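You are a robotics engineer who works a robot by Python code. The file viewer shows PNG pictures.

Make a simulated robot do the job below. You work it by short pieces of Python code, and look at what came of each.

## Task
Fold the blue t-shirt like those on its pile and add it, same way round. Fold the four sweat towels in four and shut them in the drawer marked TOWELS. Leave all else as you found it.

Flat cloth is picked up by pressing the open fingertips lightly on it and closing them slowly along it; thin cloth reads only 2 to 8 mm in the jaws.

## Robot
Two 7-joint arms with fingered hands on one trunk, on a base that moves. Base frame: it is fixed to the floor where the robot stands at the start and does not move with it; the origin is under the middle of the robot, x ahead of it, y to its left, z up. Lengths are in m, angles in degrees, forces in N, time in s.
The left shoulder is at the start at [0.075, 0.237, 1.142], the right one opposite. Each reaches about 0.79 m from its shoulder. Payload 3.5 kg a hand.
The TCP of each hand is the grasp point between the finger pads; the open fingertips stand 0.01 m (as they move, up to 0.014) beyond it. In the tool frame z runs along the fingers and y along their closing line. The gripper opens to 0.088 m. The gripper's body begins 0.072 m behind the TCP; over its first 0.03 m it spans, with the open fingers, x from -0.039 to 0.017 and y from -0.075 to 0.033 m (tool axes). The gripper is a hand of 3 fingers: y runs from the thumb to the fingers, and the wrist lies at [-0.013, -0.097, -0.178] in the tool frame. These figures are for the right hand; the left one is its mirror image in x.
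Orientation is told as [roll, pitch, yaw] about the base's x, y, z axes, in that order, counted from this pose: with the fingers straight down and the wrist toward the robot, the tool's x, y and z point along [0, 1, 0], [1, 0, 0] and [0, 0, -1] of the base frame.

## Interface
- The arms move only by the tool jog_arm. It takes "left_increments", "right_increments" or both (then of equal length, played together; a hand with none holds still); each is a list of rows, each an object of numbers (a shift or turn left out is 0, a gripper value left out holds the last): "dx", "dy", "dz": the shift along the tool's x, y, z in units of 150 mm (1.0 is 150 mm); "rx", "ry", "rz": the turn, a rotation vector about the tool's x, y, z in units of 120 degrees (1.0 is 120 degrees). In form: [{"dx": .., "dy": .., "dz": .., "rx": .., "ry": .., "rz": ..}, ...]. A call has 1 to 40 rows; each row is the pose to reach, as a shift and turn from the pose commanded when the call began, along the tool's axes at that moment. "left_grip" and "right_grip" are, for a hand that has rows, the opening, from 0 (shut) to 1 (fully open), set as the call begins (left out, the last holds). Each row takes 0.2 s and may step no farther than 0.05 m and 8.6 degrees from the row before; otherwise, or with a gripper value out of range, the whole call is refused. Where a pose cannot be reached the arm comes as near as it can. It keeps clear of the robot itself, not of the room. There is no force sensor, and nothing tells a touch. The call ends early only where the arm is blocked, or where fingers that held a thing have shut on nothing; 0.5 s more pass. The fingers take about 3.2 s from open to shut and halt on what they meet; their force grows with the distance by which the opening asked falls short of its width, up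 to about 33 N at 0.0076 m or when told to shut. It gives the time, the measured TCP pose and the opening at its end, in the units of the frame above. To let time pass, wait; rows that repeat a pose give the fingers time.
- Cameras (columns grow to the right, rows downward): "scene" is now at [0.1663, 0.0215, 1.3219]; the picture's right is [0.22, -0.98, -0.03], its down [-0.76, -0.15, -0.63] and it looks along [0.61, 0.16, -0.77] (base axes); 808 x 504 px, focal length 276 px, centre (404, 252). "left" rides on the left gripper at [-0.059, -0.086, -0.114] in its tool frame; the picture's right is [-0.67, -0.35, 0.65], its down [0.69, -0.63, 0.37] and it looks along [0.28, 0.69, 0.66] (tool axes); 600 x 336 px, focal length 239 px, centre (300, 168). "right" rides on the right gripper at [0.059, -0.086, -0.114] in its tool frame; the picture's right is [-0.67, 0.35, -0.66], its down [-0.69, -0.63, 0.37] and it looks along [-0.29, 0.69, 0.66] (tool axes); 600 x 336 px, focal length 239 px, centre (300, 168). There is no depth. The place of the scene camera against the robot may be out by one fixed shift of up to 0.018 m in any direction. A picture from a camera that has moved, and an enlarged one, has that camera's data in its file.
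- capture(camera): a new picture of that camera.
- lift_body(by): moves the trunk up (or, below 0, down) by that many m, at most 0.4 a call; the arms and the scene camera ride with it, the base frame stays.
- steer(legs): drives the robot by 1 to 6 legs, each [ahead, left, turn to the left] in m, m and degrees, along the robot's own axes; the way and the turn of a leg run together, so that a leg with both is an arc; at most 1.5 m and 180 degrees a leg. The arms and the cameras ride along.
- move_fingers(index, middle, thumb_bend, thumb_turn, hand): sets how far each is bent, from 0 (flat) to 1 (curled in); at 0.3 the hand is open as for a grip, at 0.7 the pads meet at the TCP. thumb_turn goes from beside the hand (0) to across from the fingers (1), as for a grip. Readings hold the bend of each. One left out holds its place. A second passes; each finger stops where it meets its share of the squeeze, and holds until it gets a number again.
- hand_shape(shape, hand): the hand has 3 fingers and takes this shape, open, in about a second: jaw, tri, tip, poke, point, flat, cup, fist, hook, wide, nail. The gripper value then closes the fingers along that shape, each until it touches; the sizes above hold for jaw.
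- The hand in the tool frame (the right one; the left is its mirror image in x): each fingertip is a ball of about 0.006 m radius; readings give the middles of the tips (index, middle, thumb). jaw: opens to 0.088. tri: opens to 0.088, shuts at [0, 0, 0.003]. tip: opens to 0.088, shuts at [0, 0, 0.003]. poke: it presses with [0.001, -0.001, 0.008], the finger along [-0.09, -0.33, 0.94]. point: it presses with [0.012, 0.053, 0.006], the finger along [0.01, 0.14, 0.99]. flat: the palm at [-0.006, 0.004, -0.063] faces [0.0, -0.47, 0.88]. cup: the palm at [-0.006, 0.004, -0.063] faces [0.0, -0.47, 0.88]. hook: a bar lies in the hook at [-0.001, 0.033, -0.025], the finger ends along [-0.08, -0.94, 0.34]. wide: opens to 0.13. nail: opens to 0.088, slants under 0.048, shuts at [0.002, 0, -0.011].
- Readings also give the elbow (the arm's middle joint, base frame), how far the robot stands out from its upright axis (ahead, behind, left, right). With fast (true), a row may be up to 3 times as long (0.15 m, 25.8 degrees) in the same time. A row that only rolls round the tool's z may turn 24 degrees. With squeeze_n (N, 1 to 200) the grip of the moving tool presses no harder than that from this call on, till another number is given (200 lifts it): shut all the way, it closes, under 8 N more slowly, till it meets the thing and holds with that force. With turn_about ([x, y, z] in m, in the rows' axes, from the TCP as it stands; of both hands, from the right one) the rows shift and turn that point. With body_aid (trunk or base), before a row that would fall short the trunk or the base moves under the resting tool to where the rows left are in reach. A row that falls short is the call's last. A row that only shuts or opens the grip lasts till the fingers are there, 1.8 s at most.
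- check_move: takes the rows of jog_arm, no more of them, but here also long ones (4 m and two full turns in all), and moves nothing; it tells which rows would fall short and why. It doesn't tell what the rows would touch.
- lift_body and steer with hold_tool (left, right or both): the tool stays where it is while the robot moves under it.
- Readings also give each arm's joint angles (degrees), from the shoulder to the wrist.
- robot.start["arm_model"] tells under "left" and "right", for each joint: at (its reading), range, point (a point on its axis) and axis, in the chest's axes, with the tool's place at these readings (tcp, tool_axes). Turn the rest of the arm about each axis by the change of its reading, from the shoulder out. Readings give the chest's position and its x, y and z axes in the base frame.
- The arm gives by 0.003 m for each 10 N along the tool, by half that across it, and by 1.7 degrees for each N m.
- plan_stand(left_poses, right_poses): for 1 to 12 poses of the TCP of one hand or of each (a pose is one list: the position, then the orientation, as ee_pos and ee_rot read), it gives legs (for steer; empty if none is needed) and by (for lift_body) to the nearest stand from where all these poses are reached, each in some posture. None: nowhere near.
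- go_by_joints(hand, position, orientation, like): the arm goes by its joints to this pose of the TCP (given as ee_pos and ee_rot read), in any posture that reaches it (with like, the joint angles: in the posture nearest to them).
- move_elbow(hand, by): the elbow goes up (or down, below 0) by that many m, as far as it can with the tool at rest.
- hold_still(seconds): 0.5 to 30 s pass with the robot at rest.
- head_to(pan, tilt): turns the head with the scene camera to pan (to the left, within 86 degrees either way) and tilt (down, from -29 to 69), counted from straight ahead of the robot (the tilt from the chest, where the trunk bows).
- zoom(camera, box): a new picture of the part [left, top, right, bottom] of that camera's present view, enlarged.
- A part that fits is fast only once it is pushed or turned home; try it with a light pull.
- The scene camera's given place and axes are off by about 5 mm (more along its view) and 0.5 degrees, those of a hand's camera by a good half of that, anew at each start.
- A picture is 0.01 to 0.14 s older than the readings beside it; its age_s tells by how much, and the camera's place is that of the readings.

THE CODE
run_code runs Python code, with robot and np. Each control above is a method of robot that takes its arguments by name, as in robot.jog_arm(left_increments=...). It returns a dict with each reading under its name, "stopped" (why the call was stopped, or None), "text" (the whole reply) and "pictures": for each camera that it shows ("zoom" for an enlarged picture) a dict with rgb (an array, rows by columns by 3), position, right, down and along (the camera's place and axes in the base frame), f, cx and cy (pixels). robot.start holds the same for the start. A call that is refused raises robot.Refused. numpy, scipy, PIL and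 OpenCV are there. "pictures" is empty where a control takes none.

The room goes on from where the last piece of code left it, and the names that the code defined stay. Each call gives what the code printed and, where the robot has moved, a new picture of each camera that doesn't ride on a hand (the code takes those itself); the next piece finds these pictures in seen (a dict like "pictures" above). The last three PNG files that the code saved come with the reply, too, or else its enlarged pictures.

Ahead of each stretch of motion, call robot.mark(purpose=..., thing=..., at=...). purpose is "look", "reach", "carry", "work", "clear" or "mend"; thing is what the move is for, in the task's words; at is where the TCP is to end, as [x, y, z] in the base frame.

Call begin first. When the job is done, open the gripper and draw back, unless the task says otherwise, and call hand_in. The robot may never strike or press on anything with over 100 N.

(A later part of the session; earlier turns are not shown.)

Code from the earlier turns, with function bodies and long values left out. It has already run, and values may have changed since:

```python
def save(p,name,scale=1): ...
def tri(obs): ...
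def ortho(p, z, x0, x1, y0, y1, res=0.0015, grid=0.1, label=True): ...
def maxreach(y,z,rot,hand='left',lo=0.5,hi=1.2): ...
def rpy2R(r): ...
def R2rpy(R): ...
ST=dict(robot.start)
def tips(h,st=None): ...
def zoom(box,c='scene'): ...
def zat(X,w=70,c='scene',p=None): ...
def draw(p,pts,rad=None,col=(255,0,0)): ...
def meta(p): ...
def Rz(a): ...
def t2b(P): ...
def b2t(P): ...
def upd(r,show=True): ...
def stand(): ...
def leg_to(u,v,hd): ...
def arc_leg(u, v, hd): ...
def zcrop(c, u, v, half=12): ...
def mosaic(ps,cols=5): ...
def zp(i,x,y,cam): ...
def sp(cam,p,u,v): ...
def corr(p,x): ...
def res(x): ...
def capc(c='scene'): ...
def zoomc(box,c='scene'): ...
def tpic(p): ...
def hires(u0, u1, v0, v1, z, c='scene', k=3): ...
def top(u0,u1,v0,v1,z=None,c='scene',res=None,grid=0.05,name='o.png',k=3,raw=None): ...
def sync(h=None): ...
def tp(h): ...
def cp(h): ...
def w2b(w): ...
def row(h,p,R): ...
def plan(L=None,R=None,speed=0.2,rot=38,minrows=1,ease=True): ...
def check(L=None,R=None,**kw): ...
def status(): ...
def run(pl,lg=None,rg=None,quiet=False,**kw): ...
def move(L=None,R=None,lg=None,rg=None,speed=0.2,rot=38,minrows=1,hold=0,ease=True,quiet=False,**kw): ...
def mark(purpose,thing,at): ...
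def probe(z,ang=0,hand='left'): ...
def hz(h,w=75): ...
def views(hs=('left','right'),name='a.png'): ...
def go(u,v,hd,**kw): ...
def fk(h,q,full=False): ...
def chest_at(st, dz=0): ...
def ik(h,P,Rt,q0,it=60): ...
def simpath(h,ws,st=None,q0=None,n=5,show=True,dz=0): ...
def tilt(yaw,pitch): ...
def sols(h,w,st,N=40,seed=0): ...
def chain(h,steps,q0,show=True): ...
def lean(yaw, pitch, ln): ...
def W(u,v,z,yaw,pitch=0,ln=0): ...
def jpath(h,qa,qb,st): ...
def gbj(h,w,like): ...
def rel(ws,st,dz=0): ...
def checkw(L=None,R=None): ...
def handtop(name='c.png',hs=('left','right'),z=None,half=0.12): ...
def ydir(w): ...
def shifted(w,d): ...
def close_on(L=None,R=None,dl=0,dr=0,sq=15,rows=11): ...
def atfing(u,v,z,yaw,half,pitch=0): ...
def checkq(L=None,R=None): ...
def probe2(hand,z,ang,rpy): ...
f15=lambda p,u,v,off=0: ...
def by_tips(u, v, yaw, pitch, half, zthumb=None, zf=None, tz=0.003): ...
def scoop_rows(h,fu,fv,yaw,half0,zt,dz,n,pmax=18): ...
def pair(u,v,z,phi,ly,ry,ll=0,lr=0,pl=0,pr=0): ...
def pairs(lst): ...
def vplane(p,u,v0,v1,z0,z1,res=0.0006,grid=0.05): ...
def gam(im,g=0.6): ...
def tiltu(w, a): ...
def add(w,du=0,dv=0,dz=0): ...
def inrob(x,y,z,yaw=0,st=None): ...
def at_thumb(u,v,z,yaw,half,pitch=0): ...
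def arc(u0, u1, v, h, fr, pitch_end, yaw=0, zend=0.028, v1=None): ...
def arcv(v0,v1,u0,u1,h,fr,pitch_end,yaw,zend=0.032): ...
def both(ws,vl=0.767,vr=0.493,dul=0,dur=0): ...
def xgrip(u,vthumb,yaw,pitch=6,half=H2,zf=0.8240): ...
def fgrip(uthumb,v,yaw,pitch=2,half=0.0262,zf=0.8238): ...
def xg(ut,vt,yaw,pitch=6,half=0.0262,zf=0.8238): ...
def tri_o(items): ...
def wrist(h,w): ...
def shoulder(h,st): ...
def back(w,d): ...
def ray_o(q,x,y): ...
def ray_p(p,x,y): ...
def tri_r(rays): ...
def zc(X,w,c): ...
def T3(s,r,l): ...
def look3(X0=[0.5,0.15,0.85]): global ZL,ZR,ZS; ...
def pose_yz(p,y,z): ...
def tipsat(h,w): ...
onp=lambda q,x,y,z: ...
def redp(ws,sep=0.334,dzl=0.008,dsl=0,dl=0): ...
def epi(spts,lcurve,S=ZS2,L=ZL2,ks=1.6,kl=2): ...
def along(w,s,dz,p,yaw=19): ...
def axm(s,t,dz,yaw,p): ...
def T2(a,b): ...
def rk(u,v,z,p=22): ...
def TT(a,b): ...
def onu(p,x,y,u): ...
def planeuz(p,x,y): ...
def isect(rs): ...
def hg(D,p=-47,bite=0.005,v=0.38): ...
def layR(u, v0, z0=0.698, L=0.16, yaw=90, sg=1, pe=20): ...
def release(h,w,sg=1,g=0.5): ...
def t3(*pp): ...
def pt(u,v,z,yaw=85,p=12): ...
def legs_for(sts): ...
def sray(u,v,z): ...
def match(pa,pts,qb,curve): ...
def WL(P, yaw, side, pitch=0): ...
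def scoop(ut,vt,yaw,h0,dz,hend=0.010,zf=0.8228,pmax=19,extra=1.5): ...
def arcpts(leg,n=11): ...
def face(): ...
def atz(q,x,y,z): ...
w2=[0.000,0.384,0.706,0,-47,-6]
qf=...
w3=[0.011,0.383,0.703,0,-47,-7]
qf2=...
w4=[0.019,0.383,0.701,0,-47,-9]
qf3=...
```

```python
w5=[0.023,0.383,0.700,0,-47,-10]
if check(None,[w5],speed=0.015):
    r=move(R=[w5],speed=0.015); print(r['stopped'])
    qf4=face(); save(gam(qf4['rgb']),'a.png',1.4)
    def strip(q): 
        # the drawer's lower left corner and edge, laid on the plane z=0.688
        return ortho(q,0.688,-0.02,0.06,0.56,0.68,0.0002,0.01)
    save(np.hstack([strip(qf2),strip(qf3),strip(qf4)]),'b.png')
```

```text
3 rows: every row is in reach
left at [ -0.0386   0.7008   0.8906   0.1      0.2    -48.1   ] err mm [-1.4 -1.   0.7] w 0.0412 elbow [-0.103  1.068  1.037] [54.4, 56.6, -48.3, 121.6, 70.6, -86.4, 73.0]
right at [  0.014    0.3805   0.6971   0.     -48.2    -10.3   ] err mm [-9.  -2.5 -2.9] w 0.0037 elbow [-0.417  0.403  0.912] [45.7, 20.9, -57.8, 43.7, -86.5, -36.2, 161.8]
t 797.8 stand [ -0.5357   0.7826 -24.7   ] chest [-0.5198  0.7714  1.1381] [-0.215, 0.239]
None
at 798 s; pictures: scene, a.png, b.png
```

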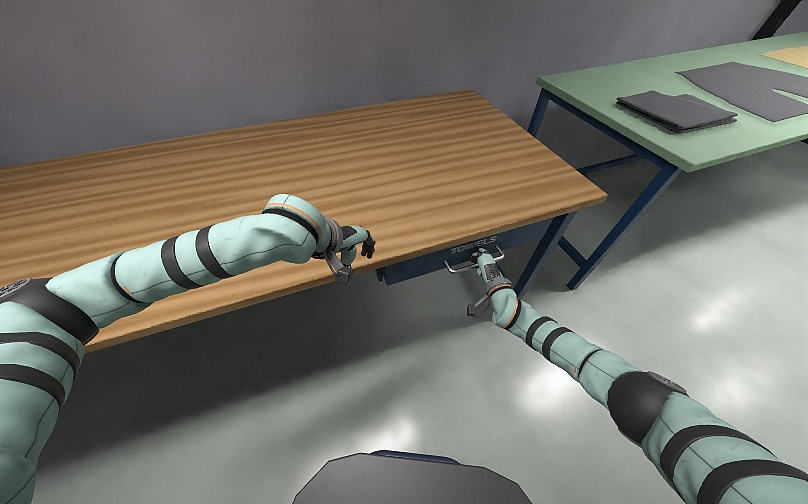

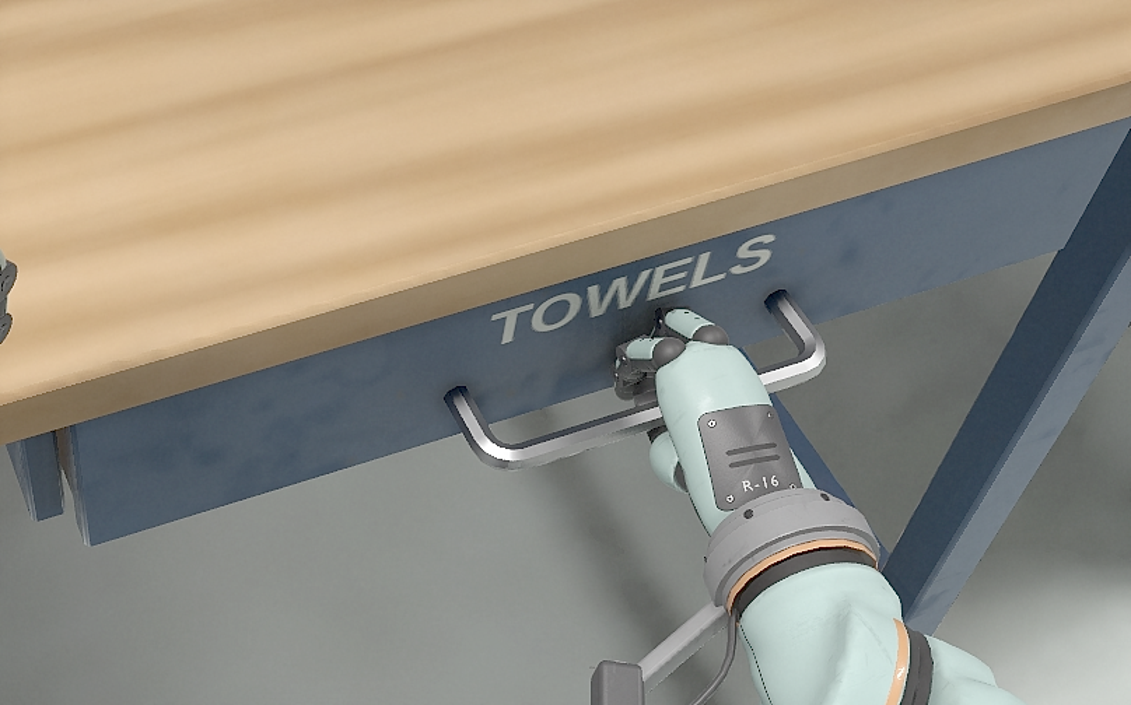

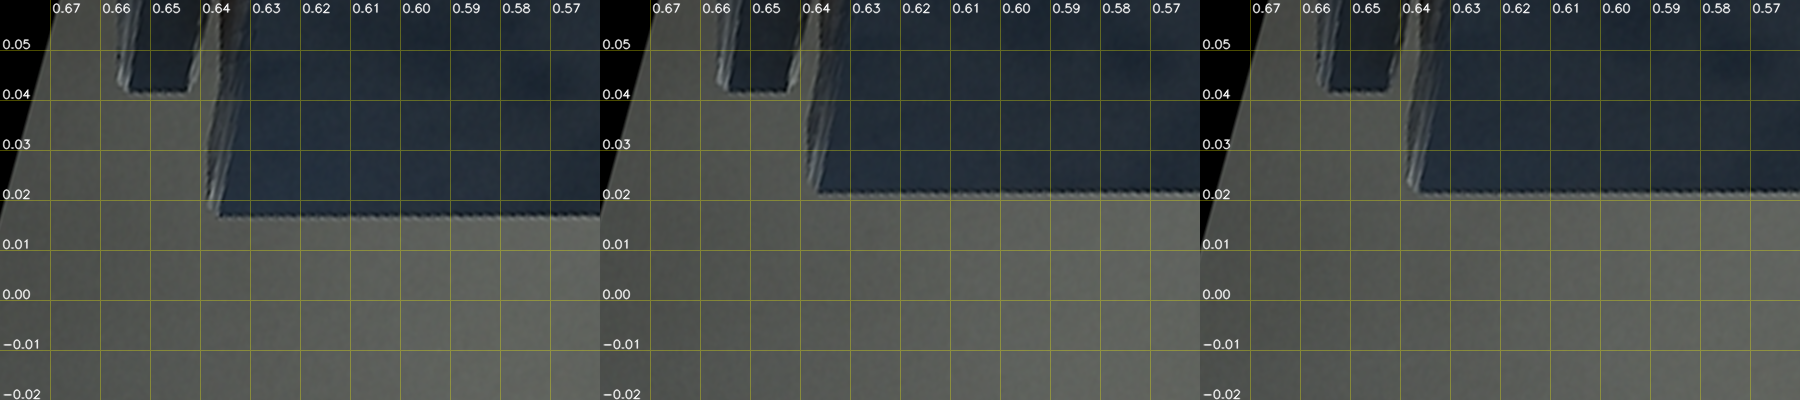

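```python
wr=[0.005,0.383,0.701,0,-47,-7]
end=[-0.20,0.40,0.88,0,-40,-8]
mark('clear','drawer marked TOWELS',end)
move(R=[wr],rg=0.4,minrows=6,ease=False,quiet=True)
print(b2t(tips('right')).round(4),ST['right_grip_width'])
move(R=[back(wr,0.075)],speed=0.1,quiet=True)
print(b2t(tips('right')).round(4),tp('right').round(3))
Lend=W(-0.10,0.80,0.98,-42,-10)
if check([Lend],[end],speed=0.15):
    move([Lend],[end],lg=1,rg=1,speed=0.15,minrows=10)
qf5=face(); save(gam(qf5['rgb']),'a.png',1.4)
save(np.hstack([strip(qf4),strip(qf5)]),'b.png')
```

```text
[[ 0.0179  0.3828  0.7134]
 [ 0.0177  0.37    0.7155]
 [-0.0157  0.3828  0.677 ]] 0.0378
[[-0.0294  0.3932  0.7675]
 [-0.0322  0.3789  0.7668]
 [-0.0632  0.3916  0.7322]] [ -0.049   0.39    0.752  -0.4   -46.9    -6.8  ]
8 rows: left hand would fall short: row 6, 7, 8 (row 6: joint 4 at its end (1 is at the shoulder); short by 0.01 m and 1.0 degrees; the last pose is in reach with the trunk moved by 0.05 m; with body_aid the robot looks for a place from which the rows are in reach)
at 801 s; pictures: scene, a.png, b.png
```

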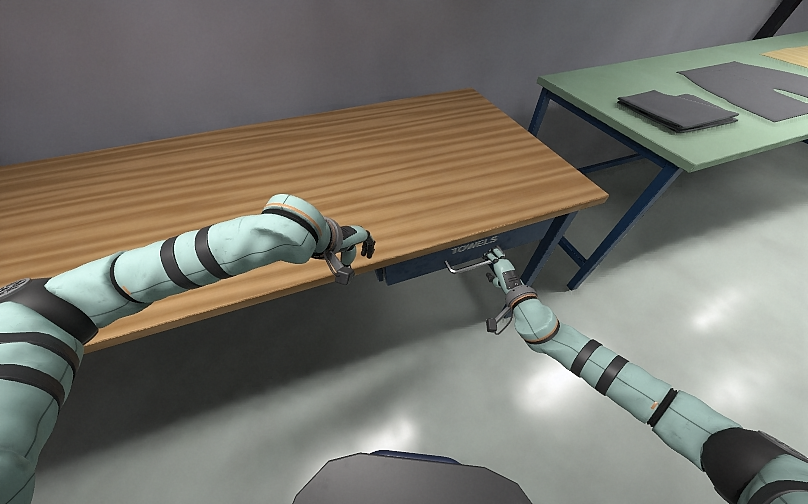

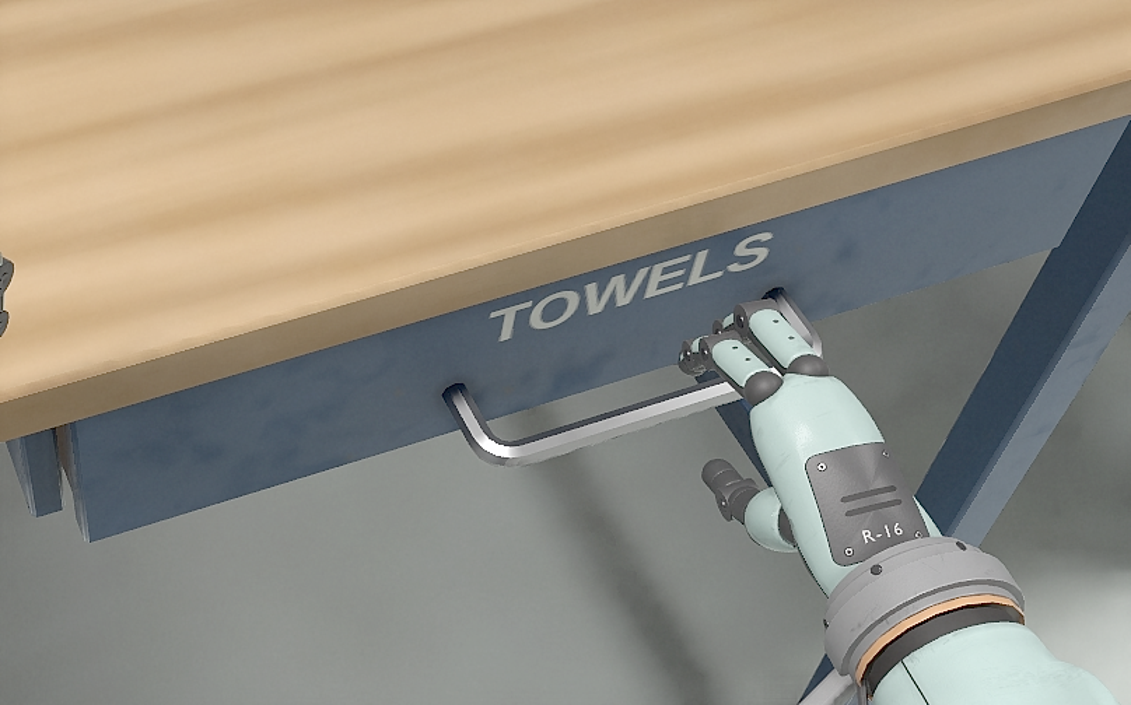

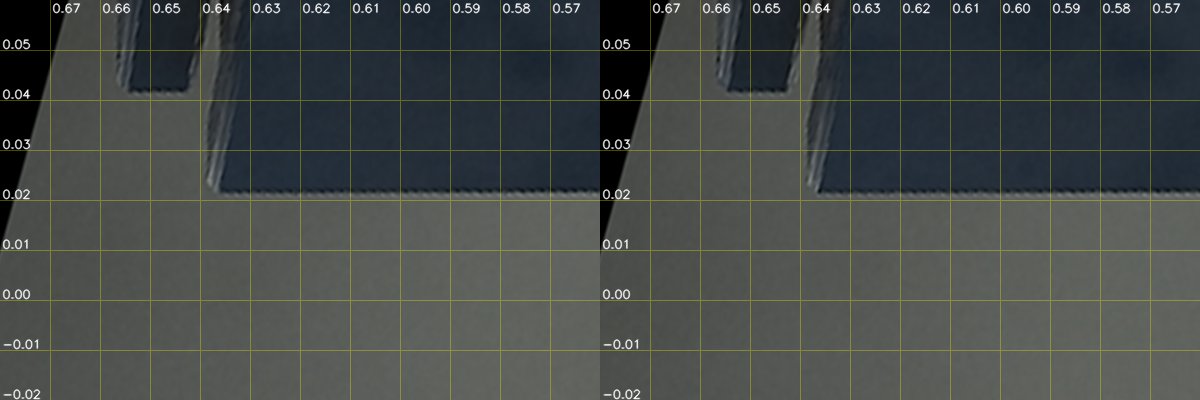

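```python
Lend=W(-0.03,0.74,0.98,-48,0)
if check([Lend],[end],speed=0.15):
    move([Lend],[end],lg=1,rg=1,speed=0.15,minrows=10)
qf5=face(); save(np.hstack([strip(qf4),strip(qf5)]),'b.png')
robot.mark(purpose='look',thing='blue t-shirt',at=[float(a) for a in ST['left_ee_pos']])
r=upd(robot.head_to(pan=55,tilt=28))
q=zc([0.45,1.98,0.86],75,'scene'); save(gam(q['rgb'],0.7),'a.png',1.5)
```

```text
8 rows: every row is in reach
left at [ -0.0301   0.7399   0.9802   0.       0.2    -48.1   ] err mm [-0.1 -0.1  0.2] w 0.0831 elbow [-0.101  1.103  1.105] [61.5, 68.9, -41.4, 126.7, 89.1, -89.4, 72.3]
right at [ -0.1996   0.4002   0.8795   0.2    -40.      -7.9   ] err mm [ 0.4  0.2 -0.5] w 0.0818 elbow [-0.624  0.259  1.02 ] [21.7, 70.4, -47.1, 133.3, -15.2, -52.7, 104.8]
t 803.4 stand [ -0.5356   0.7826 -24.7   ] chest [-0.5175  0.7722  1.1381] [-0.215, 0.239]
at 809 s; pictures: scene, b.png, a.png
```

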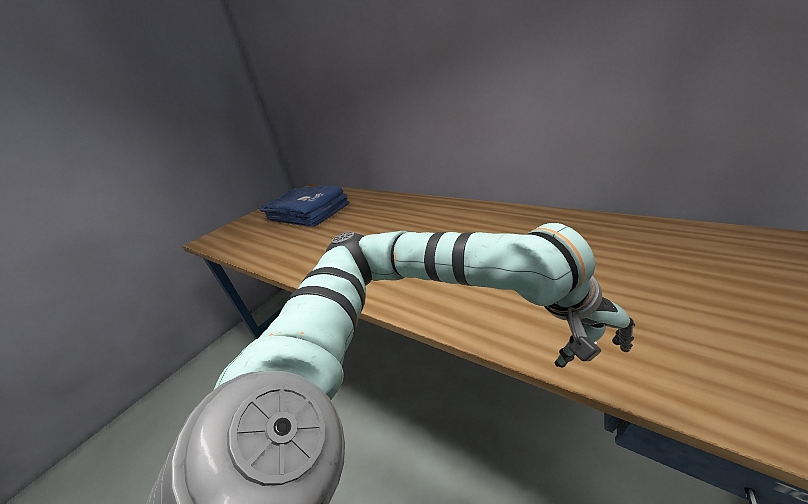

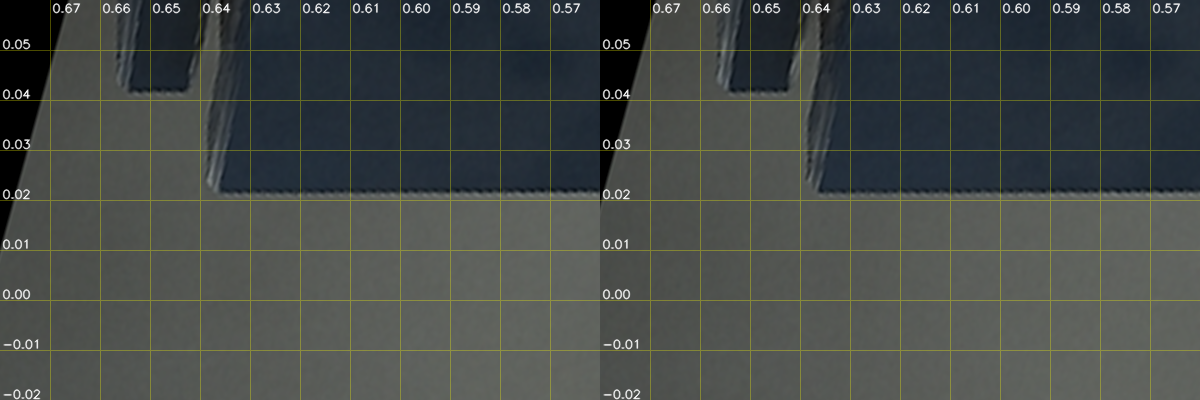

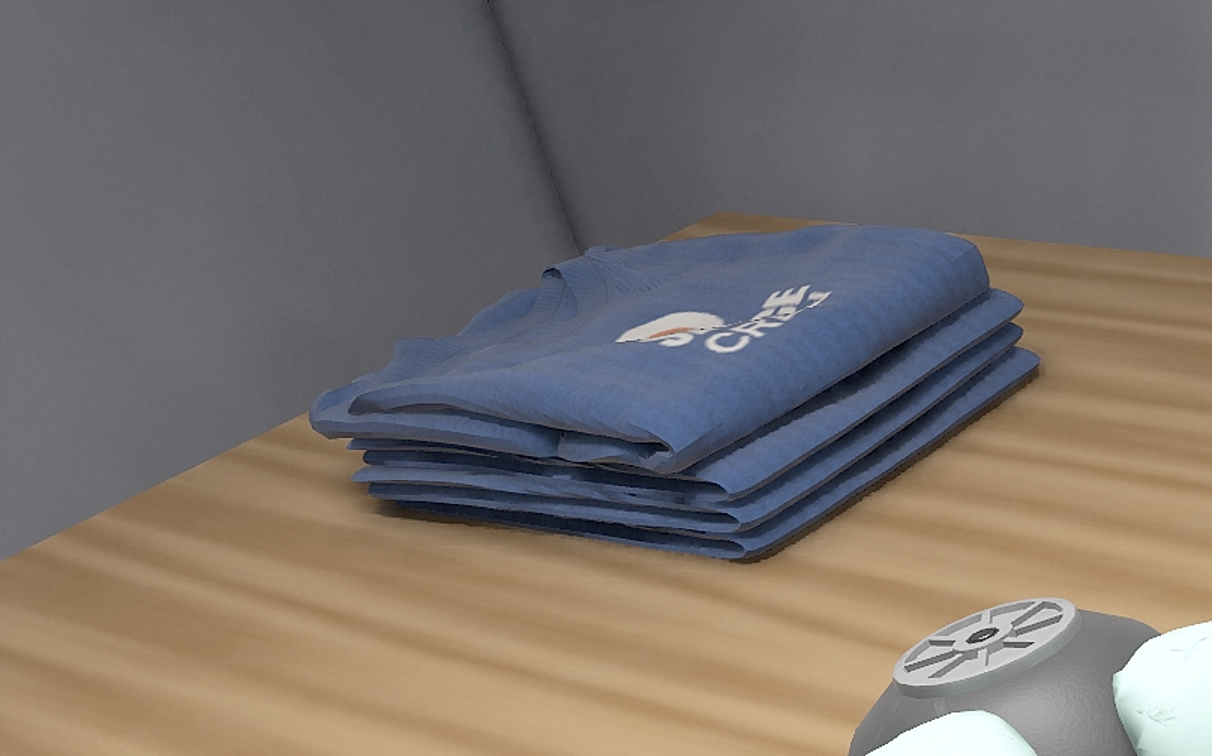

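Request:
hand_in()

```text
Handed in.
```

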